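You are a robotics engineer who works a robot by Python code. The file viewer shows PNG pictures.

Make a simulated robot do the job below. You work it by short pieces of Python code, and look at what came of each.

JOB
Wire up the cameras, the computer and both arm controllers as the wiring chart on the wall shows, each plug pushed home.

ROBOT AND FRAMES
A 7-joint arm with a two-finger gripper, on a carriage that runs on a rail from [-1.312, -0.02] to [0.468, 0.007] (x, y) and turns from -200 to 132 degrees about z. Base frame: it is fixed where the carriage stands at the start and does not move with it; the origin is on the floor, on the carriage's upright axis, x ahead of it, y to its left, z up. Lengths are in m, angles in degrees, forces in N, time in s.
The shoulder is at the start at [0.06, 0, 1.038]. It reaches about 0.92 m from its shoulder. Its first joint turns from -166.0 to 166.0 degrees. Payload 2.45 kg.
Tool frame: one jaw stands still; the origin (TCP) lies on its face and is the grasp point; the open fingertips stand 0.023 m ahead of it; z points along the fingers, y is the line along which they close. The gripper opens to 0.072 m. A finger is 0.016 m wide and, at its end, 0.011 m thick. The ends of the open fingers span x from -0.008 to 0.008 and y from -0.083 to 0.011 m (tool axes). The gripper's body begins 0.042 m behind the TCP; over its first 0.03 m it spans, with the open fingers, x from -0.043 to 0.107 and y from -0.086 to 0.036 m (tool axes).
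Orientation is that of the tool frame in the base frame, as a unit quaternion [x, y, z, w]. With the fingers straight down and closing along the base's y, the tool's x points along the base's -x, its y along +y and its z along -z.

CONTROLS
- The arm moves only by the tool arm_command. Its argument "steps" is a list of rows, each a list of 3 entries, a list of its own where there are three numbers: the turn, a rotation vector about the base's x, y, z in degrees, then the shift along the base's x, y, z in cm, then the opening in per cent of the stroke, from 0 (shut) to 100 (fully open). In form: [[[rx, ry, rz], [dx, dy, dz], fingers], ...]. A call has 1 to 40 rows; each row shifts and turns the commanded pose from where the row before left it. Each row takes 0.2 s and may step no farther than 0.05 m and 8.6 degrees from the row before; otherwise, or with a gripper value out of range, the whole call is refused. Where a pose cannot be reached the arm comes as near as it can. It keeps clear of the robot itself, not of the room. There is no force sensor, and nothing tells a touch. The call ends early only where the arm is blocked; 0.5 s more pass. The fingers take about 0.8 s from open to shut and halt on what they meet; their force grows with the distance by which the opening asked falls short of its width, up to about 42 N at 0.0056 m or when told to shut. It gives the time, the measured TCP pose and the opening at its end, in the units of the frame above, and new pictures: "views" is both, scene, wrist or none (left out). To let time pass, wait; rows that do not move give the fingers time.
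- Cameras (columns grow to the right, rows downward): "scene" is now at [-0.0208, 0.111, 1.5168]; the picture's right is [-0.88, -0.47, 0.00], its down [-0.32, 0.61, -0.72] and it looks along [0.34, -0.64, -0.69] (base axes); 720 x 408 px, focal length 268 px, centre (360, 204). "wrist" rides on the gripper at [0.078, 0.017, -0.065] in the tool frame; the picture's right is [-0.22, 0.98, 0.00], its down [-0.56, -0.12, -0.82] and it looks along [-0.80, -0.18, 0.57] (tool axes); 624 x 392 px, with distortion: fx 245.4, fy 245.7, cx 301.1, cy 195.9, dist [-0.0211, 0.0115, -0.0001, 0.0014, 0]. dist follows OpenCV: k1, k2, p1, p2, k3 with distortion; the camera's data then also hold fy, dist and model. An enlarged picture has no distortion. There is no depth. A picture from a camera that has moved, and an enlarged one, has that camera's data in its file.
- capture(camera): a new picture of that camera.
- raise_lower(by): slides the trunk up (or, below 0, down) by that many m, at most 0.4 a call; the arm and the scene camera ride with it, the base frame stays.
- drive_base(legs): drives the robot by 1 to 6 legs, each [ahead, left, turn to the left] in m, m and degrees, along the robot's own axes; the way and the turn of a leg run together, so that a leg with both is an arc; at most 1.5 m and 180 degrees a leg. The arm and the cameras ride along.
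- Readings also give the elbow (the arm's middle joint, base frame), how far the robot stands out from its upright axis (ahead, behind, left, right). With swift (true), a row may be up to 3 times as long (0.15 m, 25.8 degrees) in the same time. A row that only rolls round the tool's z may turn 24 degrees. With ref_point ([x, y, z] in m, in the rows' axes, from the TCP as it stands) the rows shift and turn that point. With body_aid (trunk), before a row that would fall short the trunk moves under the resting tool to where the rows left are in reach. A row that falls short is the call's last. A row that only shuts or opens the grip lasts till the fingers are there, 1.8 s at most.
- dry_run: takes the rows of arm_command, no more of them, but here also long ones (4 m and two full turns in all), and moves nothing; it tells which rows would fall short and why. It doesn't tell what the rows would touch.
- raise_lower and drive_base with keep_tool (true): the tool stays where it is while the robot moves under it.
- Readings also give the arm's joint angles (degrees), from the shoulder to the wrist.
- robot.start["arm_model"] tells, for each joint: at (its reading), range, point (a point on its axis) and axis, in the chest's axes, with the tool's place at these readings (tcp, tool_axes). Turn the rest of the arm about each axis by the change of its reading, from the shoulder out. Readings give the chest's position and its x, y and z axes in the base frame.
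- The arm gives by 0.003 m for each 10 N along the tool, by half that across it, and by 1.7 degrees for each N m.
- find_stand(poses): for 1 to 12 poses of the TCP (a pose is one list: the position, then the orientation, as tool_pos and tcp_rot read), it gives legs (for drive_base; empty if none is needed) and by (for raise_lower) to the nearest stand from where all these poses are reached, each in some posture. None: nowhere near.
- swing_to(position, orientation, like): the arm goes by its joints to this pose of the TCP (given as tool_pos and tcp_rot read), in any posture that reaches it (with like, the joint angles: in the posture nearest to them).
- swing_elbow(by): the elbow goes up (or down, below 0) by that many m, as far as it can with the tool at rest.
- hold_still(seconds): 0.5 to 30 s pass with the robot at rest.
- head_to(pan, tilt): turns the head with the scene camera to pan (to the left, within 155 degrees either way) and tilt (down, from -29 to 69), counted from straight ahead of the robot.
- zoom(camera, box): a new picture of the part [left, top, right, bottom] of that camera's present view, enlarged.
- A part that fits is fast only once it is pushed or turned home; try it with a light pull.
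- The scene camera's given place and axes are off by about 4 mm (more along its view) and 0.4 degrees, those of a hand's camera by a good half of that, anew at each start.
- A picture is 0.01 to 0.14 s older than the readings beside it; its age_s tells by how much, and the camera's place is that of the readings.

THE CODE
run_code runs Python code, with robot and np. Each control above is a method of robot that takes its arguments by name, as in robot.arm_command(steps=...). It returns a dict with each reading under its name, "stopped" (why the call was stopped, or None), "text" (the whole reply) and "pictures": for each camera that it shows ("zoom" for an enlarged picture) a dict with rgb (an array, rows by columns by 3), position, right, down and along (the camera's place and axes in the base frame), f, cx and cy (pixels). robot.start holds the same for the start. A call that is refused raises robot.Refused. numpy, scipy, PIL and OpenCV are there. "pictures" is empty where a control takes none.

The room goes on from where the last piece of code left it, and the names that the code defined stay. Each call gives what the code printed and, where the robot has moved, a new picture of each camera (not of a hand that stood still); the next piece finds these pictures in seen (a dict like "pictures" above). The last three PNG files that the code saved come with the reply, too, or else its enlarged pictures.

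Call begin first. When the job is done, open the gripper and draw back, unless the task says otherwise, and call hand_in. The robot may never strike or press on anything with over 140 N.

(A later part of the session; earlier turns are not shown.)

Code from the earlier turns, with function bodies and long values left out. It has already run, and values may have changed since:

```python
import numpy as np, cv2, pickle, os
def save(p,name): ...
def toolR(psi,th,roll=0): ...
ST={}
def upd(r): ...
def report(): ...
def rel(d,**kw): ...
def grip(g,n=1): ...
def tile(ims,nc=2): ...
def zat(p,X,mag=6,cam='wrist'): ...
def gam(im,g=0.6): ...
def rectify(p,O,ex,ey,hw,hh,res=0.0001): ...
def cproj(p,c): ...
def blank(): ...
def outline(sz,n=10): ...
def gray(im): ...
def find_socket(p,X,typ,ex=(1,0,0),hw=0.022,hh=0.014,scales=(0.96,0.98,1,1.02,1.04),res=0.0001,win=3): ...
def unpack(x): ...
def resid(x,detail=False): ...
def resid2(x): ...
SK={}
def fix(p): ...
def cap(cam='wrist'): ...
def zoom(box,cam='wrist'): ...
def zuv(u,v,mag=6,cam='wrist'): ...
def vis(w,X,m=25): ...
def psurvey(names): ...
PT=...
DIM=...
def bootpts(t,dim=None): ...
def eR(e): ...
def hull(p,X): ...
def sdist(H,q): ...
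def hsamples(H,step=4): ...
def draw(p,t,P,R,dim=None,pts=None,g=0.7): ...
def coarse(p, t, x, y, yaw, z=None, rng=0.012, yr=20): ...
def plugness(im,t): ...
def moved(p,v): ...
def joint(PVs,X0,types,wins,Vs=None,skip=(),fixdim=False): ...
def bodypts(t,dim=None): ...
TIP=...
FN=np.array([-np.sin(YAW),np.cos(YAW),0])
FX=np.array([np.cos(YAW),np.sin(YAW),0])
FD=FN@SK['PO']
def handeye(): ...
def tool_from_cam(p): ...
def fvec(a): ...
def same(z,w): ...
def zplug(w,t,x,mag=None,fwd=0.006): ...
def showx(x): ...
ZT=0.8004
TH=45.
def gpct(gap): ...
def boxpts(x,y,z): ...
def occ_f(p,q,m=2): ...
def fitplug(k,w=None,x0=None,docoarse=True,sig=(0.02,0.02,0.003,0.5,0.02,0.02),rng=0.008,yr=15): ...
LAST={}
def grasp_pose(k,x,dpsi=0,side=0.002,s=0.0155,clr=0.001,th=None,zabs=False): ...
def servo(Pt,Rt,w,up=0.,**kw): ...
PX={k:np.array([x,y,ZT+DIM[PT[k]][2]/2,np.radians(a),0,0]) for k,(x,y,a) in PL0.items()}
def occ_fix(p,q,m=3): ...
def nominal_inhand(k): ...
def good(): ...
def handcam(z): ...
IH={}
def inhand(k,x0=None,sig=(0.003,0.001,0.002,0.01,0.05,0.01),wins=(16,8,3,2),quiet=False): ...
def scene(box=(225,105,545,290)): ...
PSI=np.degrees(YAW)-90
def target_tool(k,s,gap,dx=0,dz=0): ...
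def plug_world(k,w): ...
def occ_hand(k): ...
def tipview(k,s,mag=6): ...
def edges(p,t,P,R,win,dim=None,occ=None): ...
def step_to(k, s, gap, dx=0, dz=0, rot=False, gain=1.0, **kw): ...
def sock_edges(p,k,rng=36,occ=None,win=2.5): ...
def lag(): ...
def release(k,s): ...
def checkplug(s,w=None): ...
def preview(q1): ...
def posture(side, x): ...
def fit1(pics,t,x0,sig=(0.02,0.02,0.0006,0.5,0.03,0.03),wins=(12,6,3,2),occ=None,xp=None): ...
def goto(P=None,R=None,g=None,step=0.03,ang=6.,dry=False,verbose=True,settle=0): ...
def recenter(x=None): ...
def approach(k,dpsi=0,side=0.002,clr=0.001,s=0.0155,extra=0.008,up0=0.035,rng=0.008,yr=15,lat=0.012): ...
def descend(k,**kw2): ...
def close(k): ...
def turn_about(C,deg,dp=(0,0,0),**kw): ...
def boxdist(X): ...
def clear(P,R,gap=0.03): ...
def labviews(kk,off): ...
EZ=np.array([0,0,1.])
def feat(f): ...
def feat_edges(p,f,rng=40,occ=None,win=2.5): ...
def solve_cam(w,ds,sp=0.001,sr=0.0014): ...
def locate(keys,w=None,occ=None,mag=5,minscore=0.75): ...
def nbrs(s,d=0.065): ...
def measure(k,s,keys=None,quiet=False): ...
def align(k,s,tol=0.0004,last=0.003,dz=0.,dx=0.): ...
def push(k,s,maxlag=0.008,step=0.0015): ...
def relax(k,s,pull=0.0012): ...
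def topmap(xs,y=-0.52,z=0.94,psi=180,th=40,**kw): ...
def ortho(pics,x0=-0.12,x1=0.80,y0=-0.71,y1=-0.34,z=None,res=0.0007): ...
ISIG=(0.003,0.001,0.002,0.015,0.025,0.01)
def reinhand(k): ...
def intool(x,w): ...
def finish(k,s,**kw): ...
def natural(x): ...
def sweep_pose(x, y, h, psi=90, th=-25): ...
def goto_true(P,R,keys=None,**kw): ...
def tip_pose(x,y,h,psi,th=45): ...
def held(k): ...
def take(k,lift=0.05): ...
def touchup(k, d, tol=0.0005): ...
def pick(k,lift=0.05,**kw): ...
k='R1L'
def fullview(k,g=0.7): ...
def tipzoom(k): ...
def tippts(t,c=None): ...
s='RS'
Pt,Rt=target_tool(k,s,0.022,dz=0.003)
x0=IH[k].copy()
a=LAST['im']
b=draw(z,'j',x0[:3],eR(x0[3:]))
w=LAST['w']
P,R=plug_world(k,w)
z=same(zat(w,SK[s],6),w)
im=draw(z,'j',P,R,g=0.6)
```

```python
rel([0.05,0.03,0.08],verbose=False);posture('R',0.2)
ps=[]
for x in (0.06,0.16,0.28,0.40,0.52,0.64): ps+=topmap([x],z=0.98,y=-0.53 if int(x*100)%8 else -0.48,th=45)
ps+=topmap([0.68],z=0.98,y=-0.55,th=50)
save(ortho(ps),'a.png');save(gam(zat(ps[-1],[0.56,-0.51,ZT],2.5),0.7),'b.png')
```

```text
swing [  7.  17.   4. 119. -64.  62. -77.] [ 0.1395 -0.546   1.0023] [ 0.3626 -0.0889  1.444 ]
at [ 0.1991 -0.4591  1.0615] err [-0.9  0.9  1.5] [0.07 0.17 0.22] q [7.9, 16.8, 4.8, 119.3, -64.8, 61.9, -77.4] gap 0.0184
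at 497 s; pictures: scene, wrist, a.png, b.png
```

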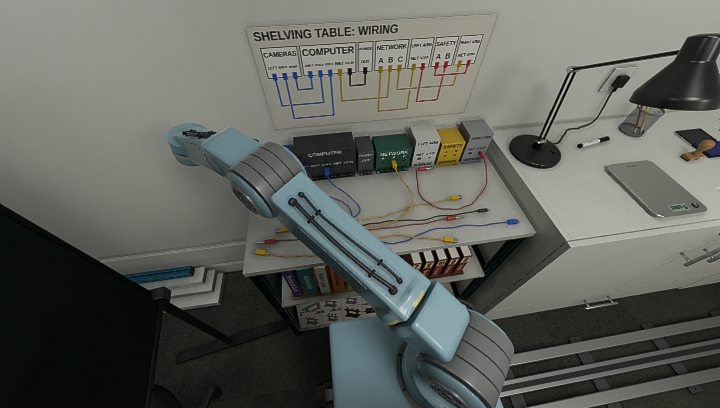

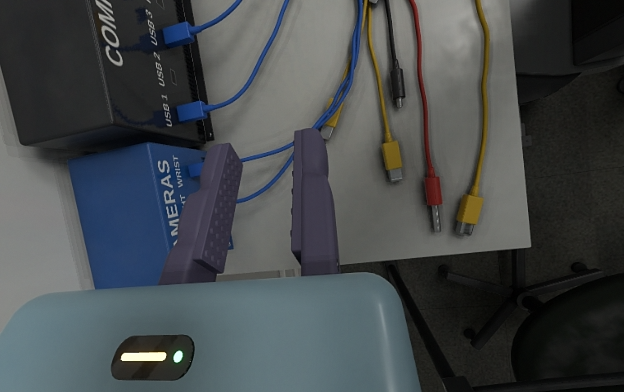

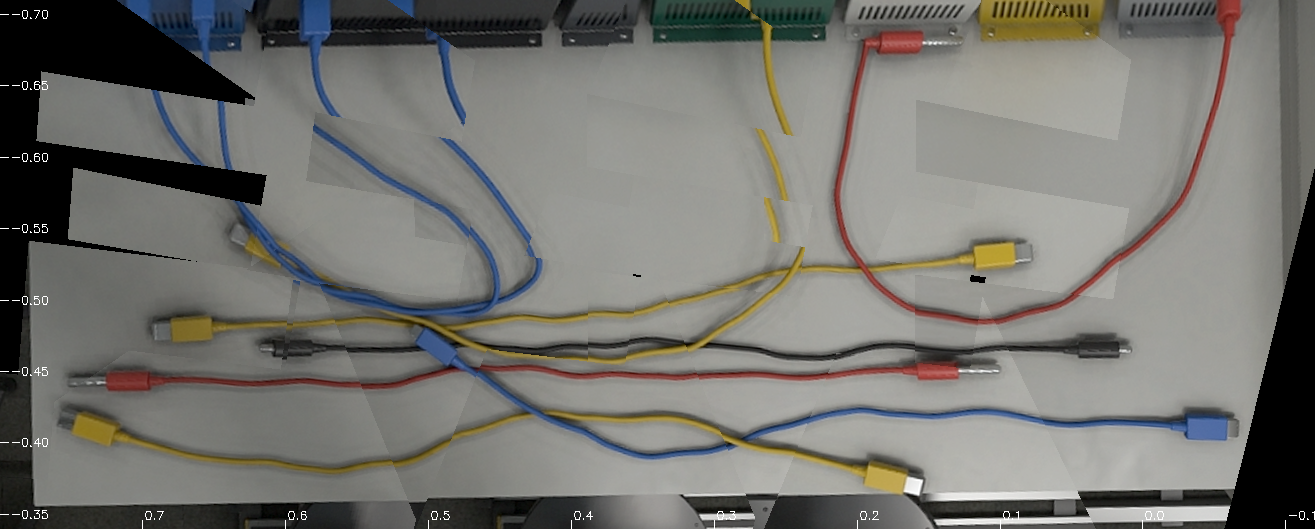

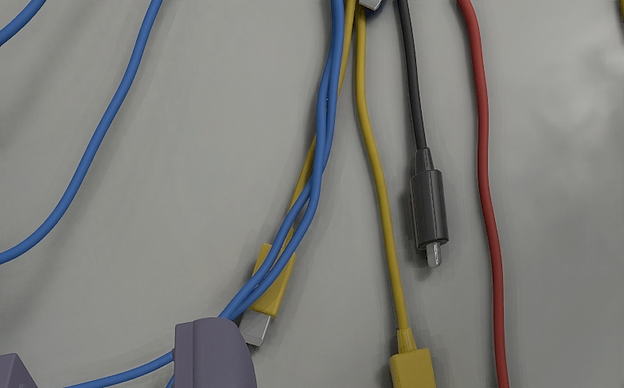

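```python
grip(0,3);goto([0.56,-0.48,1.0],toolR(180,20),verbose=False);goto([0.56,-0.48,0.98],toolR(90,0))
def flat_pose(x,y,h,psi=90): return np.array([x,y,ZT+h+0.023]),toolR(psi,0)
P,R=flat_pose(0.570,-0.488,0.0052)
goto(P+[0,0,0.03],R,settle=1);a=cap();servo(P,R,a,up=0.008,step=0.01);servo(P,R,cap(),step=0.004);report();a=cap()
rel([-0.004,-0.04,0],step=0.006,settle=1);b=cap()
rel([-0.008,-0.048,0],step=0.006,settle=1);c=cap()
rel([0,0.008,0.015],step=0.008,verbose=False);rel([0,0.02,0.09],settle=1)
goto([0.40,-0.50,1.0],settle=1)
save(gam(tile([a,b,c]),0.7),'a.png');save(scene((235,130,405,280)),'b.png')
```

```text
at [ 0.5597 -0.4804  0.9785] err [-0.3 -0.4 -1.5] [-0.08 -0.24 -0.  ] q [-21.6, 29.8, 8.9, 107.7, -19.4, 49.8, 20.8] gap 0.0
at [ 0.5714 -0.4875  0.8583] err [ 1.4  0.5 -0.3] [-0. -0.  0.] q [-24.5, 43.6, 6.3, 108.2, -17.4, 33.3, 28.0] gap 0.0
at [ 0.5713 -0.4881  0.8283] err [-0.1  0.6  0. ] [ 0.1  -0.05  0.17] q [-24.9, 47.1, 5.5, 108.1, -16.8, 29.2, 29.4] gap 0.0
at [ 0.5661 -0.5269  0.828 ] err [-1.3  1.8 -0.3] [ 0.1  -0.05  0.17] q [-22.4, 49.9, 6.0, 100.6, -18.1, 34.7, 25.1] gap 0.0
at [ 0.559  -0.5752  0.8273] err [-0.4  1.5 -1. ] [ 0.26 -0.05  0.17] q [-19.6, 53.4, 6.5, 91.2, -19.7, 41.7, 19.5] gap 0.0
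at [ 0.5595 -0.549   0.932 ] err [ 0.1 -0.3 -1.3] [ 0.1  -0.05  0.17] q [-19.3, 40.7, 8.3, 95.9, -21.2, 51.2, 17.4] gap 0.0
at [ 0.3989 -0.4992  0.9992] err [-1.1  0.8 -0.8] [ 0.18 -0.13  0.17] q [-1.6, 24.4, 9.0, 113.0, -18.5, 50.0, 0.3] gap 0.0
at 516 s; pictures: scene, wrist, a.png, b.png
```

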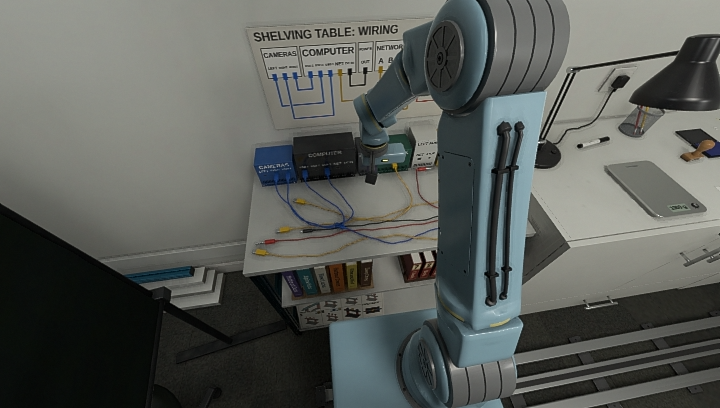

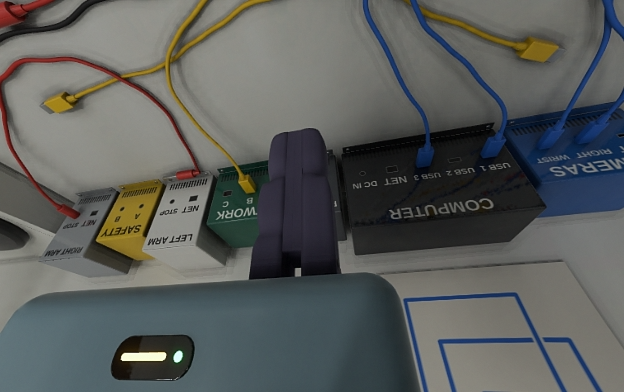

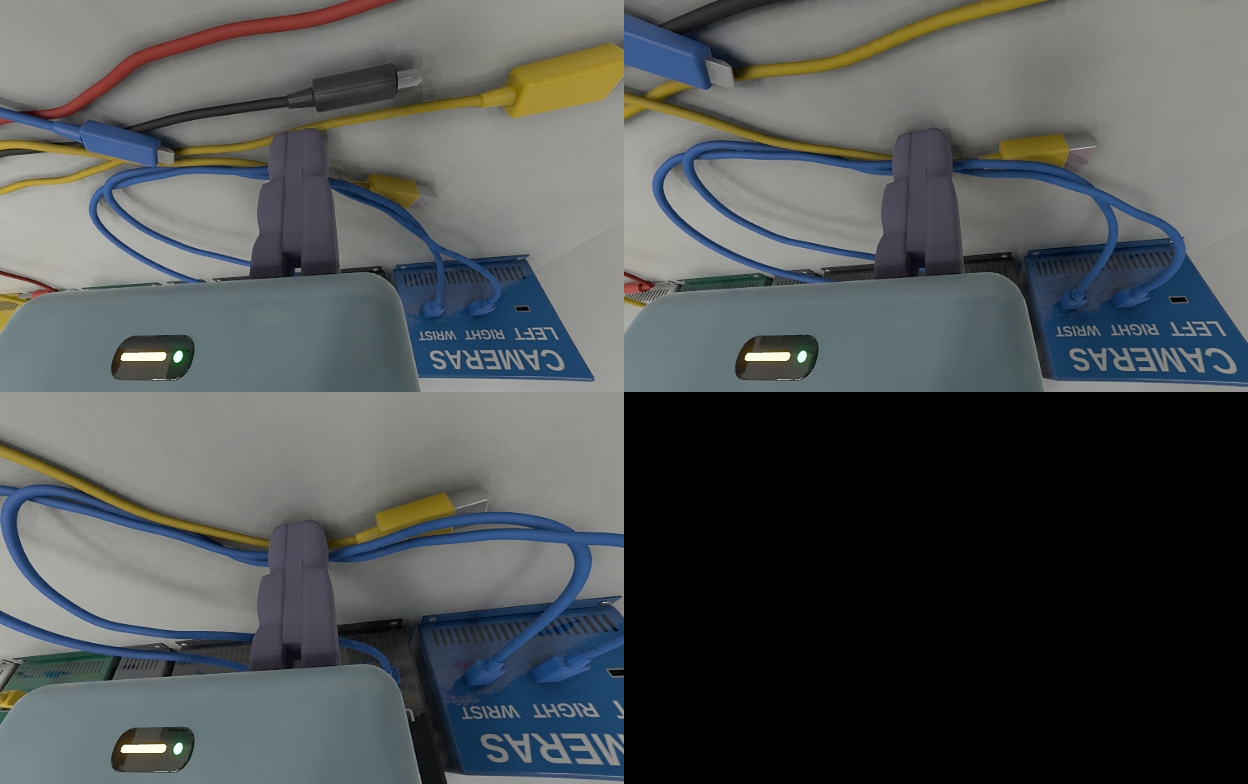

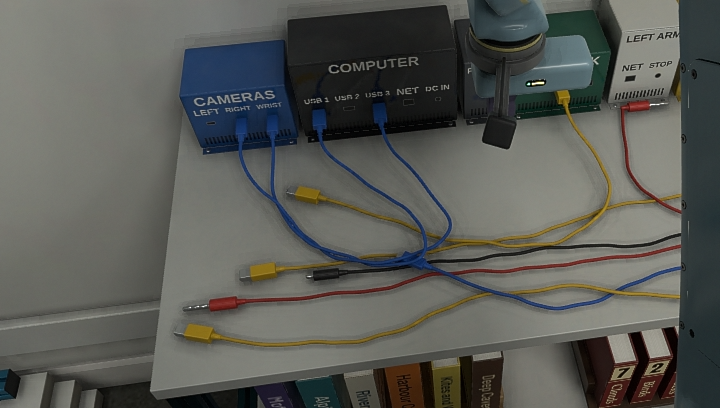

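```python
goto([0.50,-0.50,1.0],toolR(0,10),verbose=False)
ps=topmap([0.40,0.50,0.58],z=0.92,y=-0.52,psi=0,th=42)
z=zat(ps[1],[0.535,-0.48,ZT],2.5)
save(ortho(ps,x0=0.3,x1=0.78,res=0.0005),'a.png');save(gam(z,0.7),'b.png')
```

```text
at 523 s; pictures: scene, wrist, a.png, b.png
```

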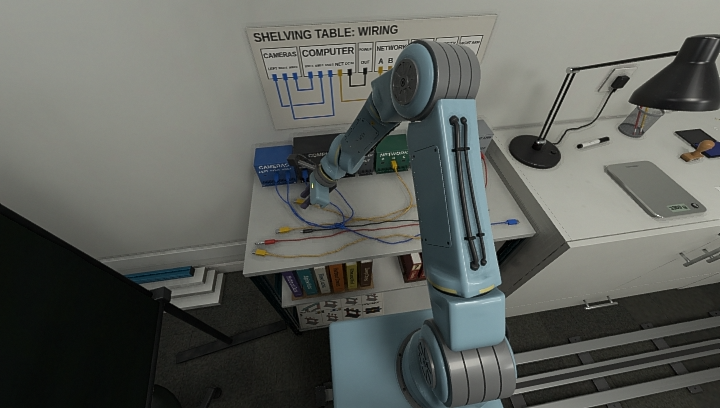

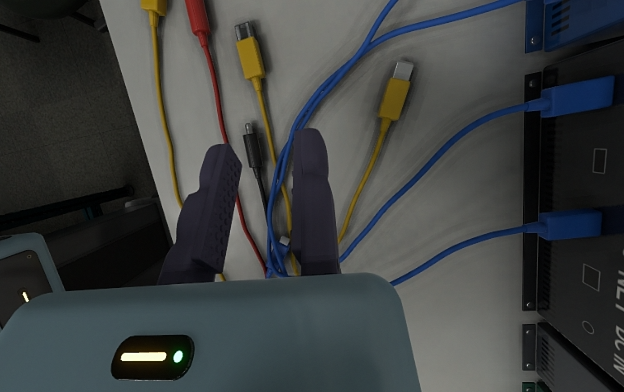

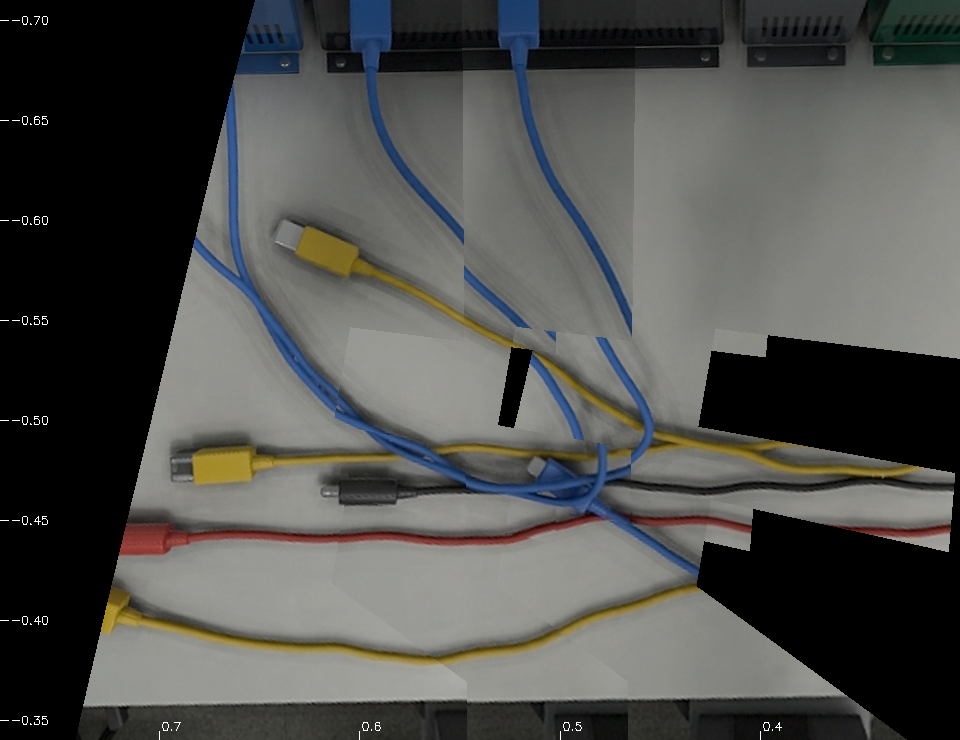

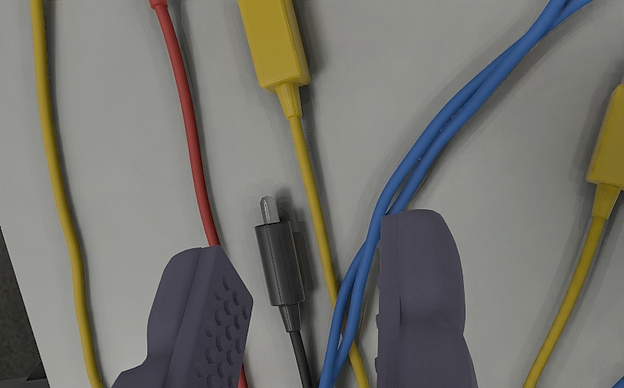

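```python
k='Y1L';PX[k]=np.array([0.628,-0.590,0.8064,np.radians(-28),0,0])
print(clear(*grasp_pose(k,PX[k]),gap=0.023))
pick(k,lift=0.06,up0=0.045)
```

```text
{'body': 73, 'flange': 82, 'wrist': 86, 'cam': 55, 'fing': 78}
at [ 0.5856 -0.591   0.8659] err [-2.6  2.2 -1.5] [-0.09  0.35  0.01] q [0.0, 51.6, 23.5, 107.2, 106.4, 19.4, 14.8] gap 0.0348
[ 0.6292 -0.5876  0.8073] [-23.2   0.2   0.2] (0.12, 193)
[ 0.6284 -0.588   0.8081] [-23.3  -0.3   0.2] (0.12, 123)
{'body': 71, 'flange': 77, 'wrist': 76, 'cam': 54, 'fing': 78}
left to go (fwd,left,up) mm [-0.   0.   0.2] [ 0.6282 -0.5885  0.8072] [-23.4  -0.5   0.2] (0.13, 126) tcp z 0.823 0.8237
gap 0.0137
before grip [ 25.65   9.43 -15.75]
in hand [ 25.54   8.17 -15.92] [-0.32 -0.42  0.06] (0.14, 110)
in hand [ 25.55   8.18 -15.9 ] [-0.33 -0.59  0.11] (0.15, 113)
in hand [ 25.58   8.23 -16.15] [-0.23 -0.34  0.04] (0.19, 112)
at 533 s; pictures: scene, wrist, a.png
```

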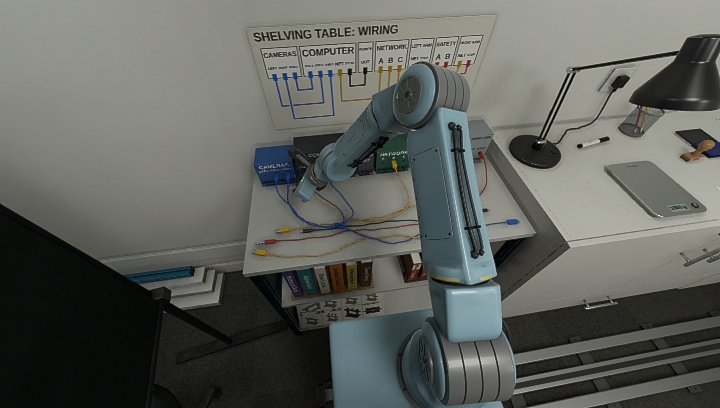

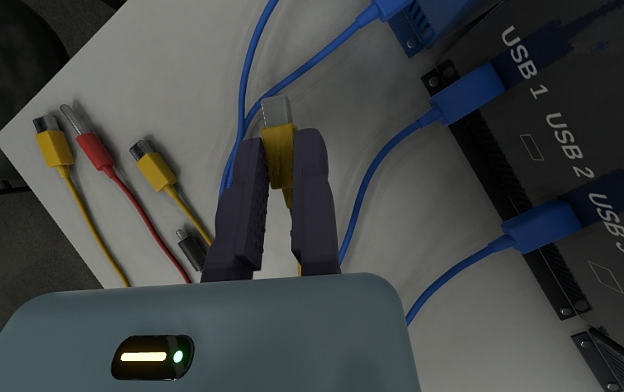

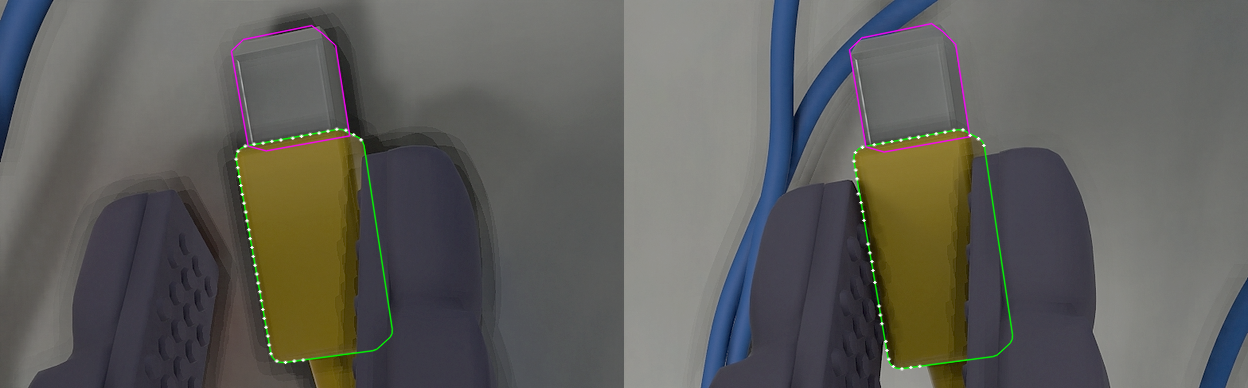

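```python
s='CN'
goto([0.57,-0.59,0.93],toolR(-55,45),step=0.015);held(k)
Pt,Rt=target_tool(k,s,0.035,dz=0.07);goto(Pt,Rt,step=0.015,settle=1);held(k)
save(scene(),'b.png');print(ST['elbow'])
```

```text
at [ 0.5689 -0.5897  0.9285] err [-1.1  0.3 -1.5] [-0.16  0.28 -0.04] q [-20.5, 38.4, 0.7, 115.6, 145.5, 23.6, 10.3] gap 0.0137
at [ 0.468  -0.6132  0.9305] err [-3.  -0.1 -1.3] [ 0.02  0.04 -0.16] q [-43.6, 42.8, -35.1, 117.2, 154.6, 21.2, 40.4] gap 0.0137
[0.5222, -0.2877, 1.3161]
at 536 s; pictures: scene, wrist, b.png
```

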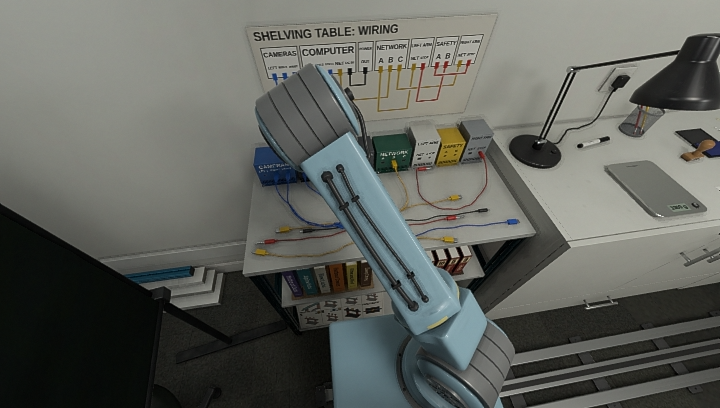

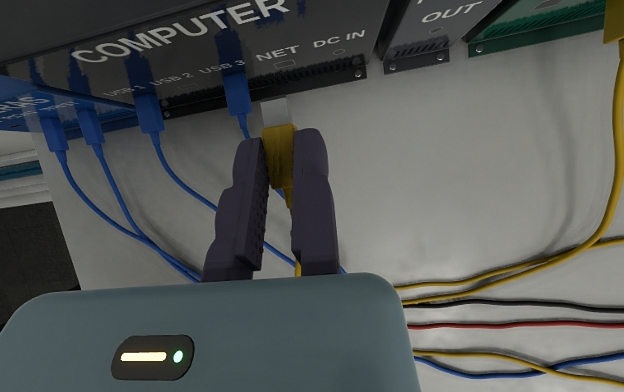

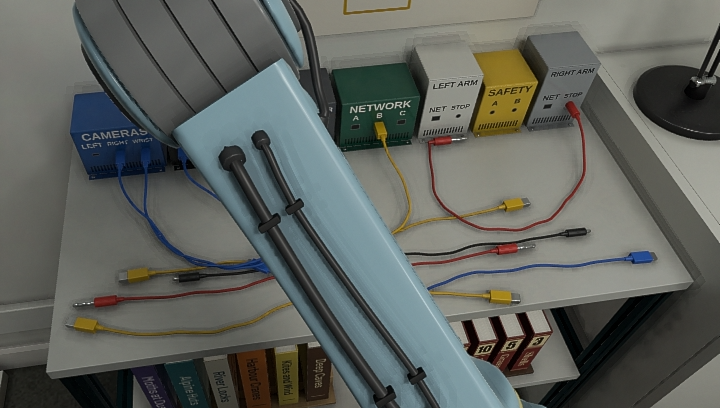

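```python
def insert(k,s,pregap=0.028,re=True):
    Pt,Rt=target_tool(k,s,pregap,dz=0.004);goto(Pt,Rt,step=0.015,settle=1);held(k)
    q=ST['joint angles']
    if abs(q[4])>158 or abs(q[5])<14:
        upd(robot.swing_elbow(by=-0.03));report()
    if re: reinhand(k);good()
    o=align(k,s,tol=0.0005)
    if abs(o[0])<0.0008 and abs(o[2])<0.0008: return finish(k,s)
    save(tipview(k,s),'a.png');return False
insert(k,s)
```

```text
at [ 0.4713 -0.6189  0.8665] err [0.2 1.2 0.7] [ 0.02 -0.05  0.05] q [-47.9, 55.5, -41.9, 115.5, 147.1, 31.8, 51.0] gap 0.0137
in hand [ 25.58   8.29 -16.2 ] [ 0.12 -0.28  0.07] (0.27, 118)
use [ 25.58   8.26 -16.18] [-0.05 -0.31  0.06]
tip [-3.51 29.86  2.97] ang [0.1 0.1 0. ] lag [-3.5  1.8 -0.9] sCN,lCN,lU3,sDC e0.39 sdz0.11
tip [-0.57 20.5   0.33] ang [ 0.1  0.3 -0. ] lag [-4.2  2.2 -0.4] sCN,lCN,lU3,sDC,lDC e0.36 sdz0.09
tip [-0.07  8.61 -0.54] ang [ 0.1 -0.3 -0. ] lag [-4.3  2.9 -1.2] sCN,lCN,lU3,sDC,lDC e0.40 sdz0.08
tip [0.73 3.97 0.4 ] ang [ 0.1 -0.2 -0. ] lag [-3.6  2.8 -0.7] sCN,lCN,lU3,sDC,lDC e0.27 sdz0.08
tip [ 0.48  2.81 -0.9 ] ang [ 0.1 -0.3 -0.1] lag [-3.3  2.7 -1.8] sCN,lCN,lU3,sDC,lDC e0.33 sdz0.08
tip [-0.87  2.03  0.25] ang [ 0.1 -0.3 -0.1] lag [-4.3  2.2 -1.3] lCN,lU3,sDC,lDC e0.28 sdz0.08
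tip [0.45 1.86 0.24] ang [ 0.1 -0.4 -0.1] lag [-3.6  2.1 -1.1] lCN,lU3,sDC,lDC e0.32 sdz0.08
tip [-0.07 -0.13  0.04] ang [ 0.1 -0.3 -0.1] lag [-3.9  1.6 -1.2] lCN,lU3,sDC,lDC e0.31 sdz0.08
tip [-0.19 -1.46  0.09] ang [ 0.1 -0.4 -0.1] lag [-4.   1.8 -1.2] lCN,lU3,lDC e0.14 sdz0.09
tip [-0.28 -2.47 -0.11] ang [ 0.1 -0.4 -0.1] lag [-4.2  2.2 -1.4] lCN,lU3,sDC,lDC e0.31 sdz0.08
tip [-0.31 -2.99 -0.09] ang [ 0.1 -0.3 -0.1] lag [-3.9  3.2 -1.2] lCN,lU3,sDC,lDC e0.30 sdz0.08
tip [-0.22 -4.15 -0.09] ang [ 0.2 -0.3 -0.1] lag [-3.7  3.6 -1.1] lCN,lU3,lDC e0.16 sdz0.09
tip [-0.18 -7.65 -0.09] ang [ 0.1 -0.1 -0.2] lag [-3.5  3.7 -0.8] lCN,lU3,sDC,lDC e0.27 sdz0.09
tip [-0.19 -8.32 -0.11] ang [ 0.3  0.1 -0.1] lag [-3.7  5.3 -0.7] lCN,lU3,sDC,lDC e0.24 sdz0.09
tip [-0.21 -9.06 -0.06] ang [ 0.3  0.1 -0.1] lag [-3.7  6.5 -0.5] lCN,lU3,sDC,lDC e0.25 sdz0.09
tip [ -0.17 -12.57  -0.09] ang [ 0.2 -0.2 -0.1] lag [-3.6  4.9 -0.6] lCN,lU3,lDC e0.31 sdz0.11
tip [ -0.16 -13.43  -0.08] ang [ 0.2 -0.1 -0. ] lag [-3.6  5.5 -0.5] lCN,lU3,sDC,lDC e0.25 sdz0.11
tip [ -0.18 -13.49  -0.06] ang [ 0.2 -0.1 -0.1] lag [-3.7  6.9 -0.4] lCN,lU3,sDC,lDC e0.32 sdz0.11
home
tip [ -0.17 -13.49  -0.06] ang [ 0.  -0.3 -0. ] lag [-3.4  1.  -1.3] lCN,lU3,sDC,lDC e0.36 sdz0.11
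holds a light pull
CN Y1L shoulder x,gap,z [-0.14 -0.36 -0.09] [-0.2 -0.8 -0.1] (0.2, 193) 4
at 552 s; pictures: scene, wrist, a.png
```

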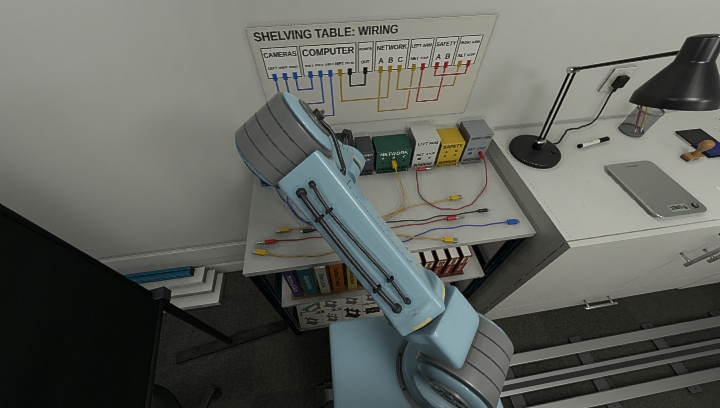

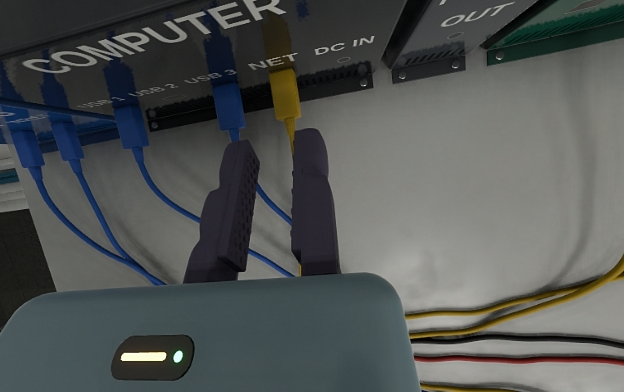

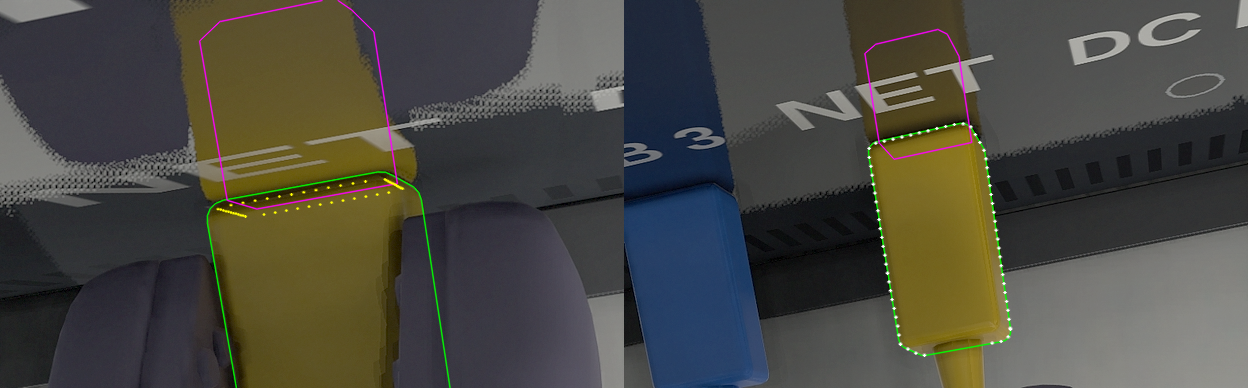

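```python
posture('L',0.5);recenter()
ps=topmap([0.33,0.42,0.52],z=0.92,y=-0.47,psi=0,th=45)
z=zat(ps[1],[0.495,-0.46,ZT],2.5)
save(ortho(ps,x0=0.28,x1=0.76,y0=-0.62,res=0.0005),'a.png');save(gam(z,0.7),'b.png')
```

```text
at [ 0.5003 -0.458   1.0588] err [ 0.3  2.  -1.2] [0.   0.09 0.  ] q [-29.3, 18.5, -24.6, 118.8, 37.0, 65.2, 41.0] gap 0.0195
elbow [0.3978, -0.2042, 1.412] [-29.3, 18.6, -24.6, 118.8, 37.1, 65.2, 41.0]
at 560 s; pictures: scene, wrist, a.png, b.png
```

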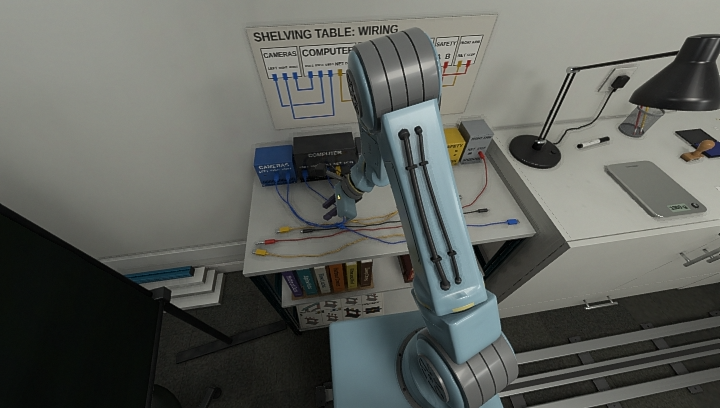

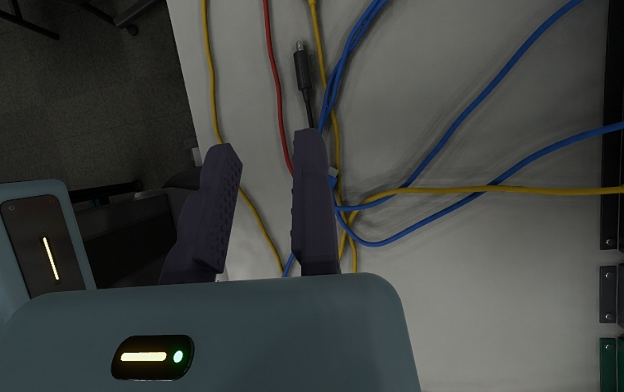

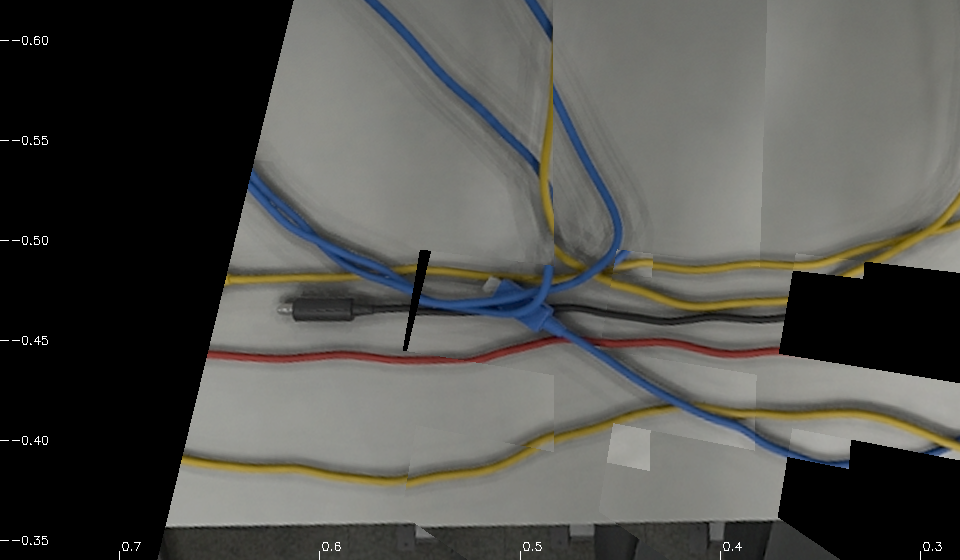

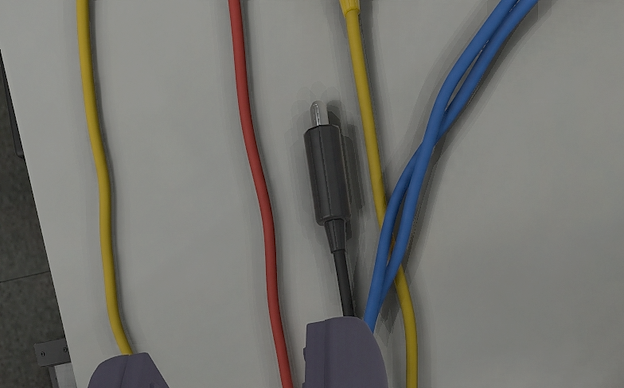

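```python
lib31=r'''
def find_cable(w,t,x,y,psi,h,hl=0.010,hw=0.010):
    ex=fvec(np.radians(psi));ey=np.cross(EZ,ex);O=np.array([x,y,ZT+h]);z=same(zat(w,O,4),w)
    im=rectify(z,O,ex,ey,hl,hw,0.0002);f=im.astype(np.float32);pn=plugness(im,t)
    m=(pn/(f.max(2)+15)>0.3) if t!='d' else (f.mean(2)<0.55*np.median(f.mean(2)))
    J,I=np.nonzero(m);u=I*0.0002-hl;v=J*0.0002-hw;a,b=np.polyfit(u,v,1)
    for _ in range(3):
        ok=np.abs(v-a*u-b)<0.003;a,b=np.polyfit(u[ok],v[ok],1)
    LAST['im']=gam(z,0.7);return O+ey*b,psi+np.degrees(np.arctan(a)),ok.sum()*0.0002**2/(2*hl)
def cable_pose(C,psi,h,side,th=0):
    R=toolR(psi,th);tip=R@np.array([-0.008 if th>0 else 0.008 if th<0 else 0,0,0.023]);P=C+R[:,1]*side-tip;P[2]=ZT+h-tip[2];return P,R
'''
open('lib31.py','w').write(lib31); exec(lib31)
C=np.array([0.446,-0.431,ZT+0.006]);P,R=cable_pose(C,-37,0.0025,0.005)
goto(P+[0,0,0.04]+R[:,1]*0.006,R,g=gpct(0.024),settle=2);w=cap()
C,ps_,wd=find_cable(w,'c',C[0],C[1],-37,0.006);print(C,ps_,wd);a=LAST['im']
P,R=cable_pose(C,ps_,0.0025,0.005);servo(P,R,w,up=0.010,g=gpct(0.011),settle=2);w=cap();b=gam(zuv(285,130,3),0.7)
save(tile([a,b]),'a.png');report();print(tool_from_cam(w)[0]-P)
```

```text
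at [ 0.4385 -0.4388  0.8668] err [-0.9  1.   0.9] [-0.22  0.07 -0.2 ] q [-50.0, 45.1, -45.0, 127.4, 52.9, 39.6, 73.1] gap 0.0235
[ 0.4441 -0.4335  0.8064] -33.09831026549599 0.004054
at [ 0.4424 -0.4347  0.8357] err [-0.7  2.   0.6] [-0.14  0.11  0.15] q [-47.1, 47.8, -39.6, 127.8, 59.7, 35.1, 66.0] gap 0.0104
[0.001  0.002  0.0093]
at 564 s; pictures: scene, wrist, a.png
```

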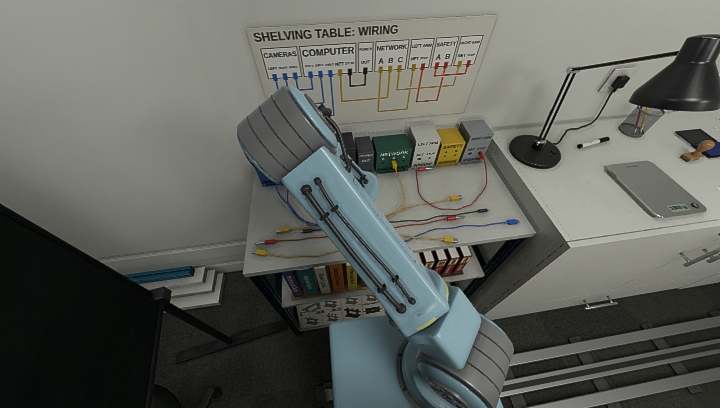

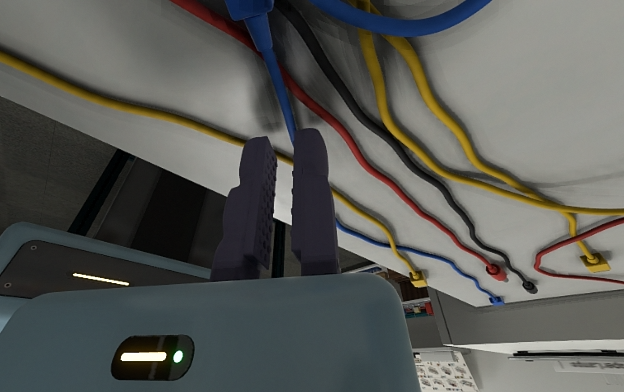

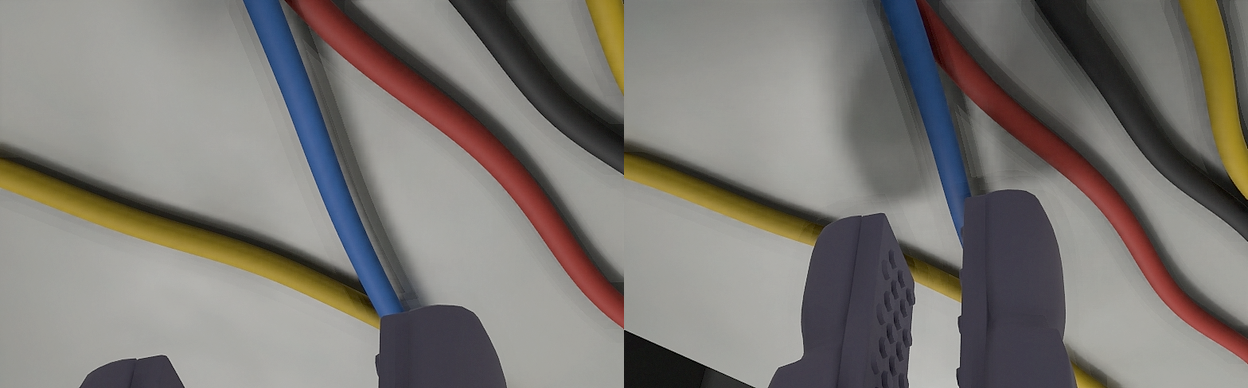

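```python
servo(P,R,w,step=0.004);a=gam(zuv(285,120,3),0.7)
grip(gpct(0.006),2);grip(0,2);print('gap',ST['finger_gap']);assert ST['finger_gap']>0.0015
f=fvec(np.radians(ps_))
rel([0,0,0.004],step=0.002,verbose=False);rel(-f*0.034+[0,0,0.004],step=0.005,settle=1);print('gap',ST['finger_gap'])
b=gam(cap(),0.7);save(tile([a,b]),'a.png');save(scene((290,190,410,265)),'b.png')
```

```text
gap 0.0022
at [ 0.4115 -0.4197  0.8342] err [-2.1  0.4  0.4] [-0.24  0.11 -0.16] q [-42.3, 46.0, -37.6, 132.2, 65.3, 31.5, 58.0] gap 0.0022
gap 0.0022
at 569 s; pictures: scene, wrist, a.png, b.png
```

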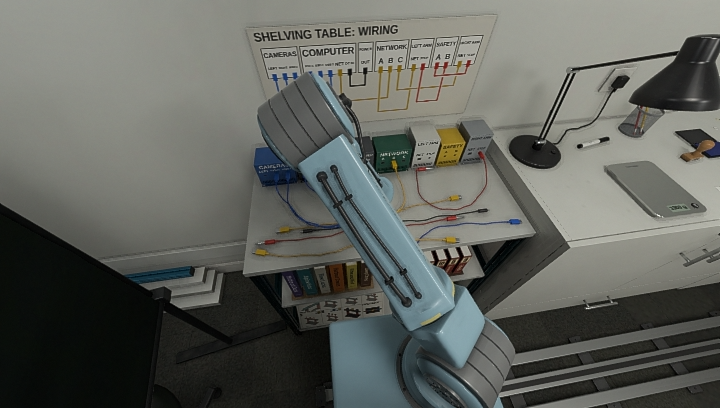

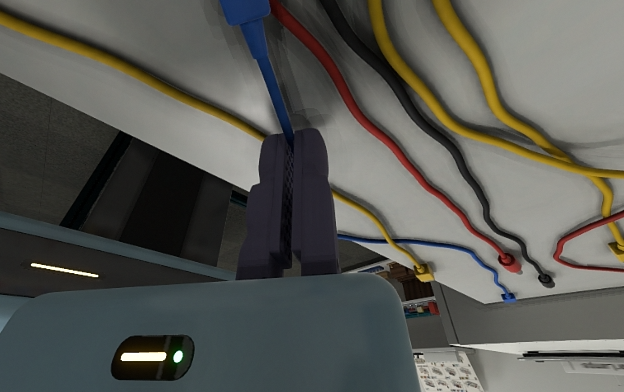

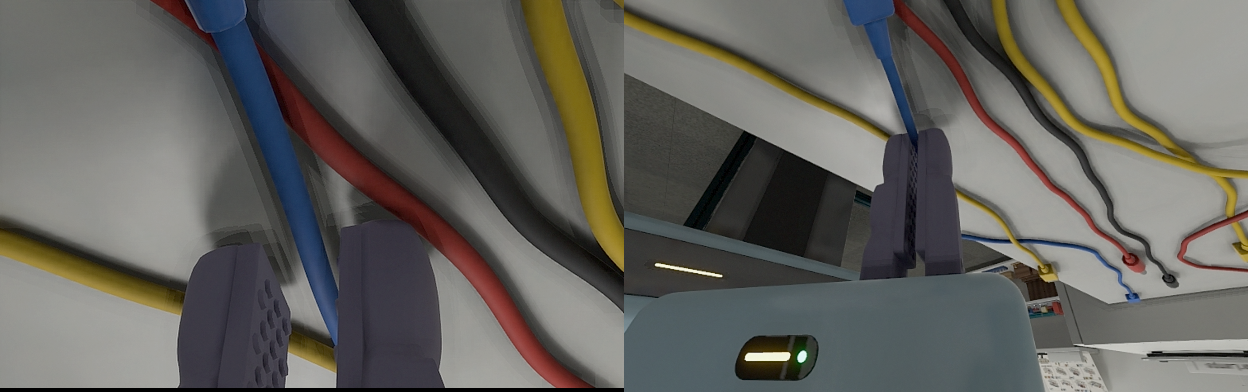

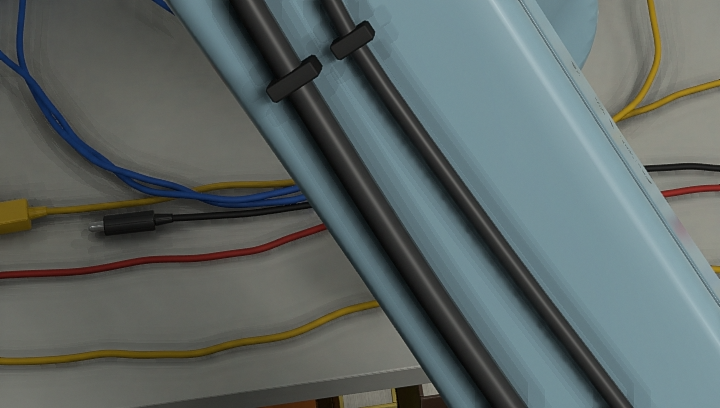

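```python
rel([0,0,0.010],verbose=False)
P1,R1=cable_pose(np.array([0.418,-0.413,0]),0,0.020,0.001);goto(P1,R1,ang=5,settle=1)
P1,R1=cable_pose(np.array([0.487,-0.413,0]),0,0.016,0.001);goto(P1,R1,step=0.01,settle=1);a=gam(cap(),0.7)
P1,R1=cable_pose(np.array([0.487,-0.413,0]),0,0.003,0.001);servo(P1,R1,cap(),step=0.004)
grip(gpct(0.009),2);rel(R1[:,1]*0.002,verbose=False);rel([0,0,0.02],step=0.008,verbose=False);rel([0,0,0.07],verbose=False)
goto([0.46,-0.44,0.92],toolR(0,40),g=40,settle=1);recenter()
k='B3C';PX[k]=np.array([0.555,-0.412,0.8044,0,0,0]);x=fitplug(k,rng=0.015,yr=20,sig=(0.02,0.02,0.002,0.5,0.1,0.1));print(showx(x),LAST['e'])
save(a,'a.png')
```

```text
at [ 0.4161 -0.413   0.8415] err [-1.9  1.  -1.9] [-0.23  0.11  0.34] q [-37.8, 41.6, -30.5, 133.2, 59.6, 25.0, 32.9] gap 0.0022
at [ 0.487  -0.4135  0.8392] err [-0.   0.5 -0.2] [-0.23 -0.    0.23] q [-49.1, 44.0, -32.6, 129.1, 56.3, 28.4, 45.6] gap 0.0022
at [ 0.4588 -0.4391  0.9193] err [-1.2  0.9 -0.7] [-0.11 -0.24 -0.04] q [-18.2, 34.6, -20.8, 130.0, 60.5, 62.8, 4.6] gap 0.029
elbow [0.3606, -0.3094, 1.355] [-7.2, 33.1, -7.0, 130.0, 59.8, 53.8, 9.8]
[ 0.5626 -0.4081  0.8048] [ 1.7 -0.6  0.7] (0.11, 200)
at 582 s; pictures: scene, wrist, a.png
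```

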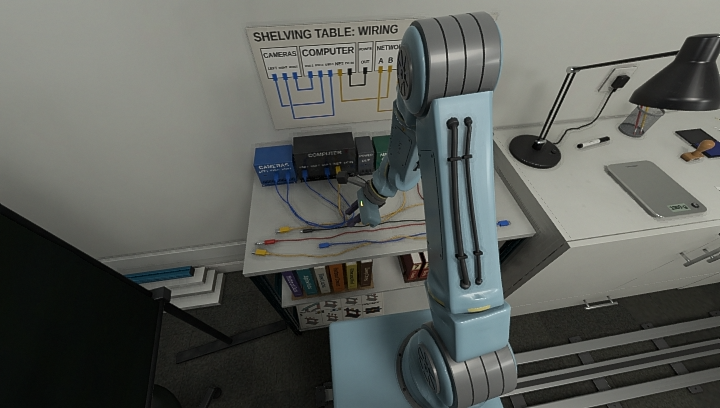

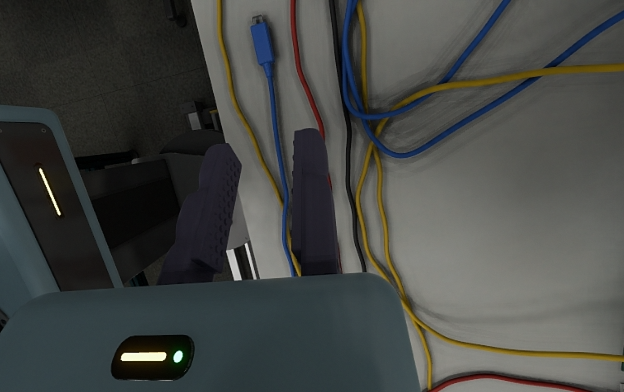

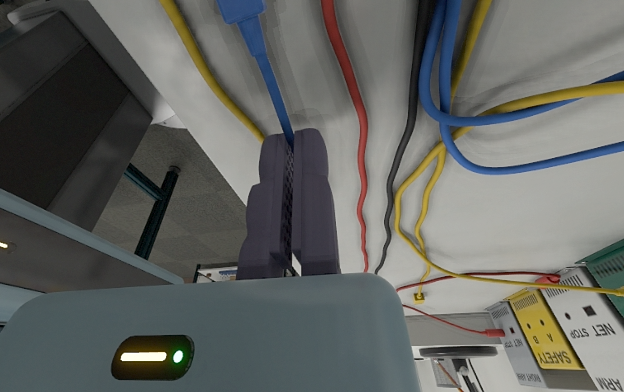

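```python
import inspect,types
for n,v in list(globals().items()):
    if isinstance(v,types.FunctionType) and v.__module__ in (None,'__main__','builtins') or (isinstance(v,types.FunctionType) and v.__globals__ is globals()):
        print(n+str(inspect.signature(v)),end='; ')
print(); print(DIM,TIP,PT,TH,PSI,FN,FX,FD)
import dis
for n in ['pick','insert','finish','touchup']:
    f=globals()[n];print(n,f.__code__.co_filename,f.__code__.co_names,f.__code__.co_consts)
```

```text
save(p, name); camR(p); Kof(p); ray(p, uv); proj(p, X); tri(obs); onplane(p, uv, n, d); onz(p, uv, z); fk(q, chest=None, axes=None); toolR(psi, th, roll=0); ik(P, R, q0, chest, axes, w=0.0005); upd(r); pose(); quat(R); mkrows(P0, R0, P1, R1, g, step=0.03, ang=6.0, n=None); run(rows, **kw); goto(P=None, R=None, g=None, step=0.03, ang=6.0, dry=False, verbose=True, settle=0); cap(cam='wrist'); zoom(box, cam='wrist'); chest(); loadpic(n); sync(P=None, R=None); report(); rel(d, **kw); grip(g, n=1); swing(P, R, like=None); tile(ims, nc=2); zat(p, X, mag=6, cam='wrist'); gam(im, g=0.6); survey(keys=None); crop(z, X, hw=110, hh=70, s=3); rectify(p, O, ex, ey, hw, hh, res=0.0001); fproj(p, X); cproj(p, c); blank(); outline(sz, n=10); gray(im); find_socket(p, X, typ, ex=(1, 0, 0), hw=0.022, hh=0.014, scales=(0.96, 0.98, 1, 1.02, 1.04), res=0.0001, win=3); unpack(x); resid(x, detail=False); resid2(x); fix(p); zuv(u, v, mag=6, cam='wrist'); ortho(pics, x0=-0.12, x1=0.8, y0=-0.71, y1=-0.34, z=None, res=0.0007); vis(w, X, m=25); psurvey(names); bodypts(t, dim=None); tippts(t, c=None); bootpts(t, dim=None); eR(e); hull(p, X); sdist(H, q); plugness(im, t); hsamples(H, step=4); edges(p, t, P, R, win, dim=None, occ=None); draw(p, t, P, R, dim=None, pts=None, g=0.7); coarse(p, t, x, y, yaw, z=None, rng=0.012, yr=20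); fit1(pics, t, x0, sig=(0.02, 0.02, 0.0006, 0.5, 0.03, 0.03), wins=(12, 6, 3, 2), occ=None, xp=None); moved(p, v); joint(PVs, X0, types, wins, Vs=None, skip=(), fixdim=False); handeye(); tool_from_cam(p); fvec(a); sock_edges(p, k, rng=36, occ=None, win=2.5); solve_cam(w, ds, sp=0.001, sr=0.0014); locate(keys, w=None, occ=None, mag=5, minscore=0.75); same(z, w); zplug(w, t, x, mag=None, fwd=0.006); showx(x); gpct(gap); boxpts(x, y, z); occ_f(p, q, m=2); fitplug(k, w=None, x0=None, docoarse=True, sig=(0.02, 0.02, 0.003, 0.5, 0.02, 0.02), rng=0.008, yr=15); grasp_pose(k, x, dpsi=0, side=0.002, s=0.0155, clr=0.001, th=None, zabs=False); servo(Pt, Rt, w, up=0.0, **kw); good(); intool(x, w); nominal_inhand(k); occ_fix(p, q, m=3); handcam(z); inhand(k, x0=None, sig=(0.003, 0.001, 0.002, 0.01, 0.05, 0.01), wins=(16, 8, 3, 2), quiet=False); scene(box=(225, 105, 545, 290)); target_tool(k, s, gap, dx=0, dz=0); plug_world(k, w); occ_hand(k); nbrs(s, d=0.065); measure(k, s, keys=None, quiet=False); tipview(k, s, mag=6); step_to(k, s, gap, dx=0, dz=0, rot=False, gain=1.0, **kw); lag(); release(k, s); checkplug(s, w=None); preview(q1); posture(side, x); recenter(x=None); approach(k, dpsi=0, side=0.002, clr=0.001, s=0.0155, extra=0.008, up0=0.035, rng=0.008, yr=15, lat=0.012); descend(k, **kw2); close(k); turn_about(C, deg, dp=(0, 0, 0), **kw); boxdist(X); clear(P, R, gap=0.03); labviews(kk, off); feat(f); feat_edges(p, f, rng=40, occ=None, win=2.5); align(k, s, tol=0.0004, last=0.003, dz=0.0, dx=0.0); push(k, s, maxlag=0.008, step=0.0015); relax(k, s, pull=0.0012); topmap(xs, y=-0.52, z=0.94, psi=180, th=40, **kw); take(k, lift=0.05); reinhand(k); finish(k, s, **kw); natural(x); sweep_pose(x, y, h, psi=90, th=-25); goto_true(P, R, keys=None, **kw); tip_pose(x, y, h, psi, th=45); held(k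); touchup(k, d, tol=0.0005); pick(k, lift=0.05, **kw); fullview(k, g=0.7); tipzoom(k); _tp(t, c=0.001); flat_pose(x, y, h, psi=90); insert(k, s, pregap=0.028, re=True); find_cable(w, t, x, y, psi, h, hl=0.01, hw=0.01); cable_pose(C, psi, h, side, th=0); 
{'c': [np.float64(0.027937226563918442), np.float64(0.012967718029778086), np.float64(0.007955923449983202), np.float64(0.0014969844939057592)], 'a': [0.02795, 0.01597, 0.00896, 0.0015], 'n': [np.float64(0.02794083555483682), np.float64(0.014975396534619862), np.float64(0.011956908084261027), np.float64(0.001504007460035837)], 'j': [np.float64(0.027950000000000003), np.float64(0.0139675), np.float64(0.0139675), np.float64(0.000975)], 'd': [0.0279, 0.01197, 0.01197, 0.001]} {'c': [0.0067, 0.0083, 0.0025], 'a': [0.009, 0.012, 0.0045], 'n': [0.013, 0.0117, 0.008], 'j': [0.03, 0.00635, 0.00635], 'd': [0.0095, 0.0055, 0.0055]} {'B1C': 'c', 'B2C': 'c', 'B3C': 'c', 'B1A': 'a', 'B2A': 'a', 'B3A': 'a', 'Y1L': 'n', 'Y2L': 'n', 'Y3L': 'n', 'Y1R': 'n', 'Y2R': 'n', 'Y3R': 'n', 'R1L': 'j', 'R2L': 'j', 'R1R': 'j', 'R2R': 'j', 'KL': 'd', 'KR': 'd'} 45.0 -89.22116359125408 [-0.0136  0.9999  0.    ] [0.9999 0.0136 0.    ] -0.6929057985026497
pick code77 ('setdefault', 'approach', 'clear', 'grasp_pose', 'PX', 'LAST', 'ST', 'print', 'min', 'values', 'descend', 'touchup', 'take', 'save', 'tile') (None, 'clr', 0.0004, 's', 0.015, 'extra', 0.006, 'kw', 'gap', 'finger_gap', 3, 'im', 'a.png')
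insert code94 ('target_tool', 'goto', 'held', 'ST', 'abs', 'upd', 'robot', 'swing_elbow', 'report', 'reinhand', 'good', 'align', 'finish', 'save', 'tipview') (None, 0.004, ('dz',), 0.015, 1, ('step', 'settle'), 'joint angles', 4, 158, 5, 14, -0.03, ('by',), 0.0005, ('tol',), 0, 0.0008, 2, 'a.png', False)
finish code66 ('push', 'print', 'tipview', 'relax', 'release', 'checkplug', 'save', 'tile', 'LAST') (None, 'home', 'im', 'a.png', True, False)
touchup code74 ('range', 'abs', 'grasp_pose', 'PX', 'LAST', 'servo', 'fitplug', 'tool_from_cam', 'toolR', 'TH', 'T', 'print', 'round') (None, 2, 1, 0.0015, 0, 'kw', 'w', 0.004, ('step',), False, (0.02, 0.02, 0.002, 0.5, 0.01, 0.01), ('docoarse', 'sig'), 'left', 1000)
at 582 s; pictures: none, as the robot has not moved
```

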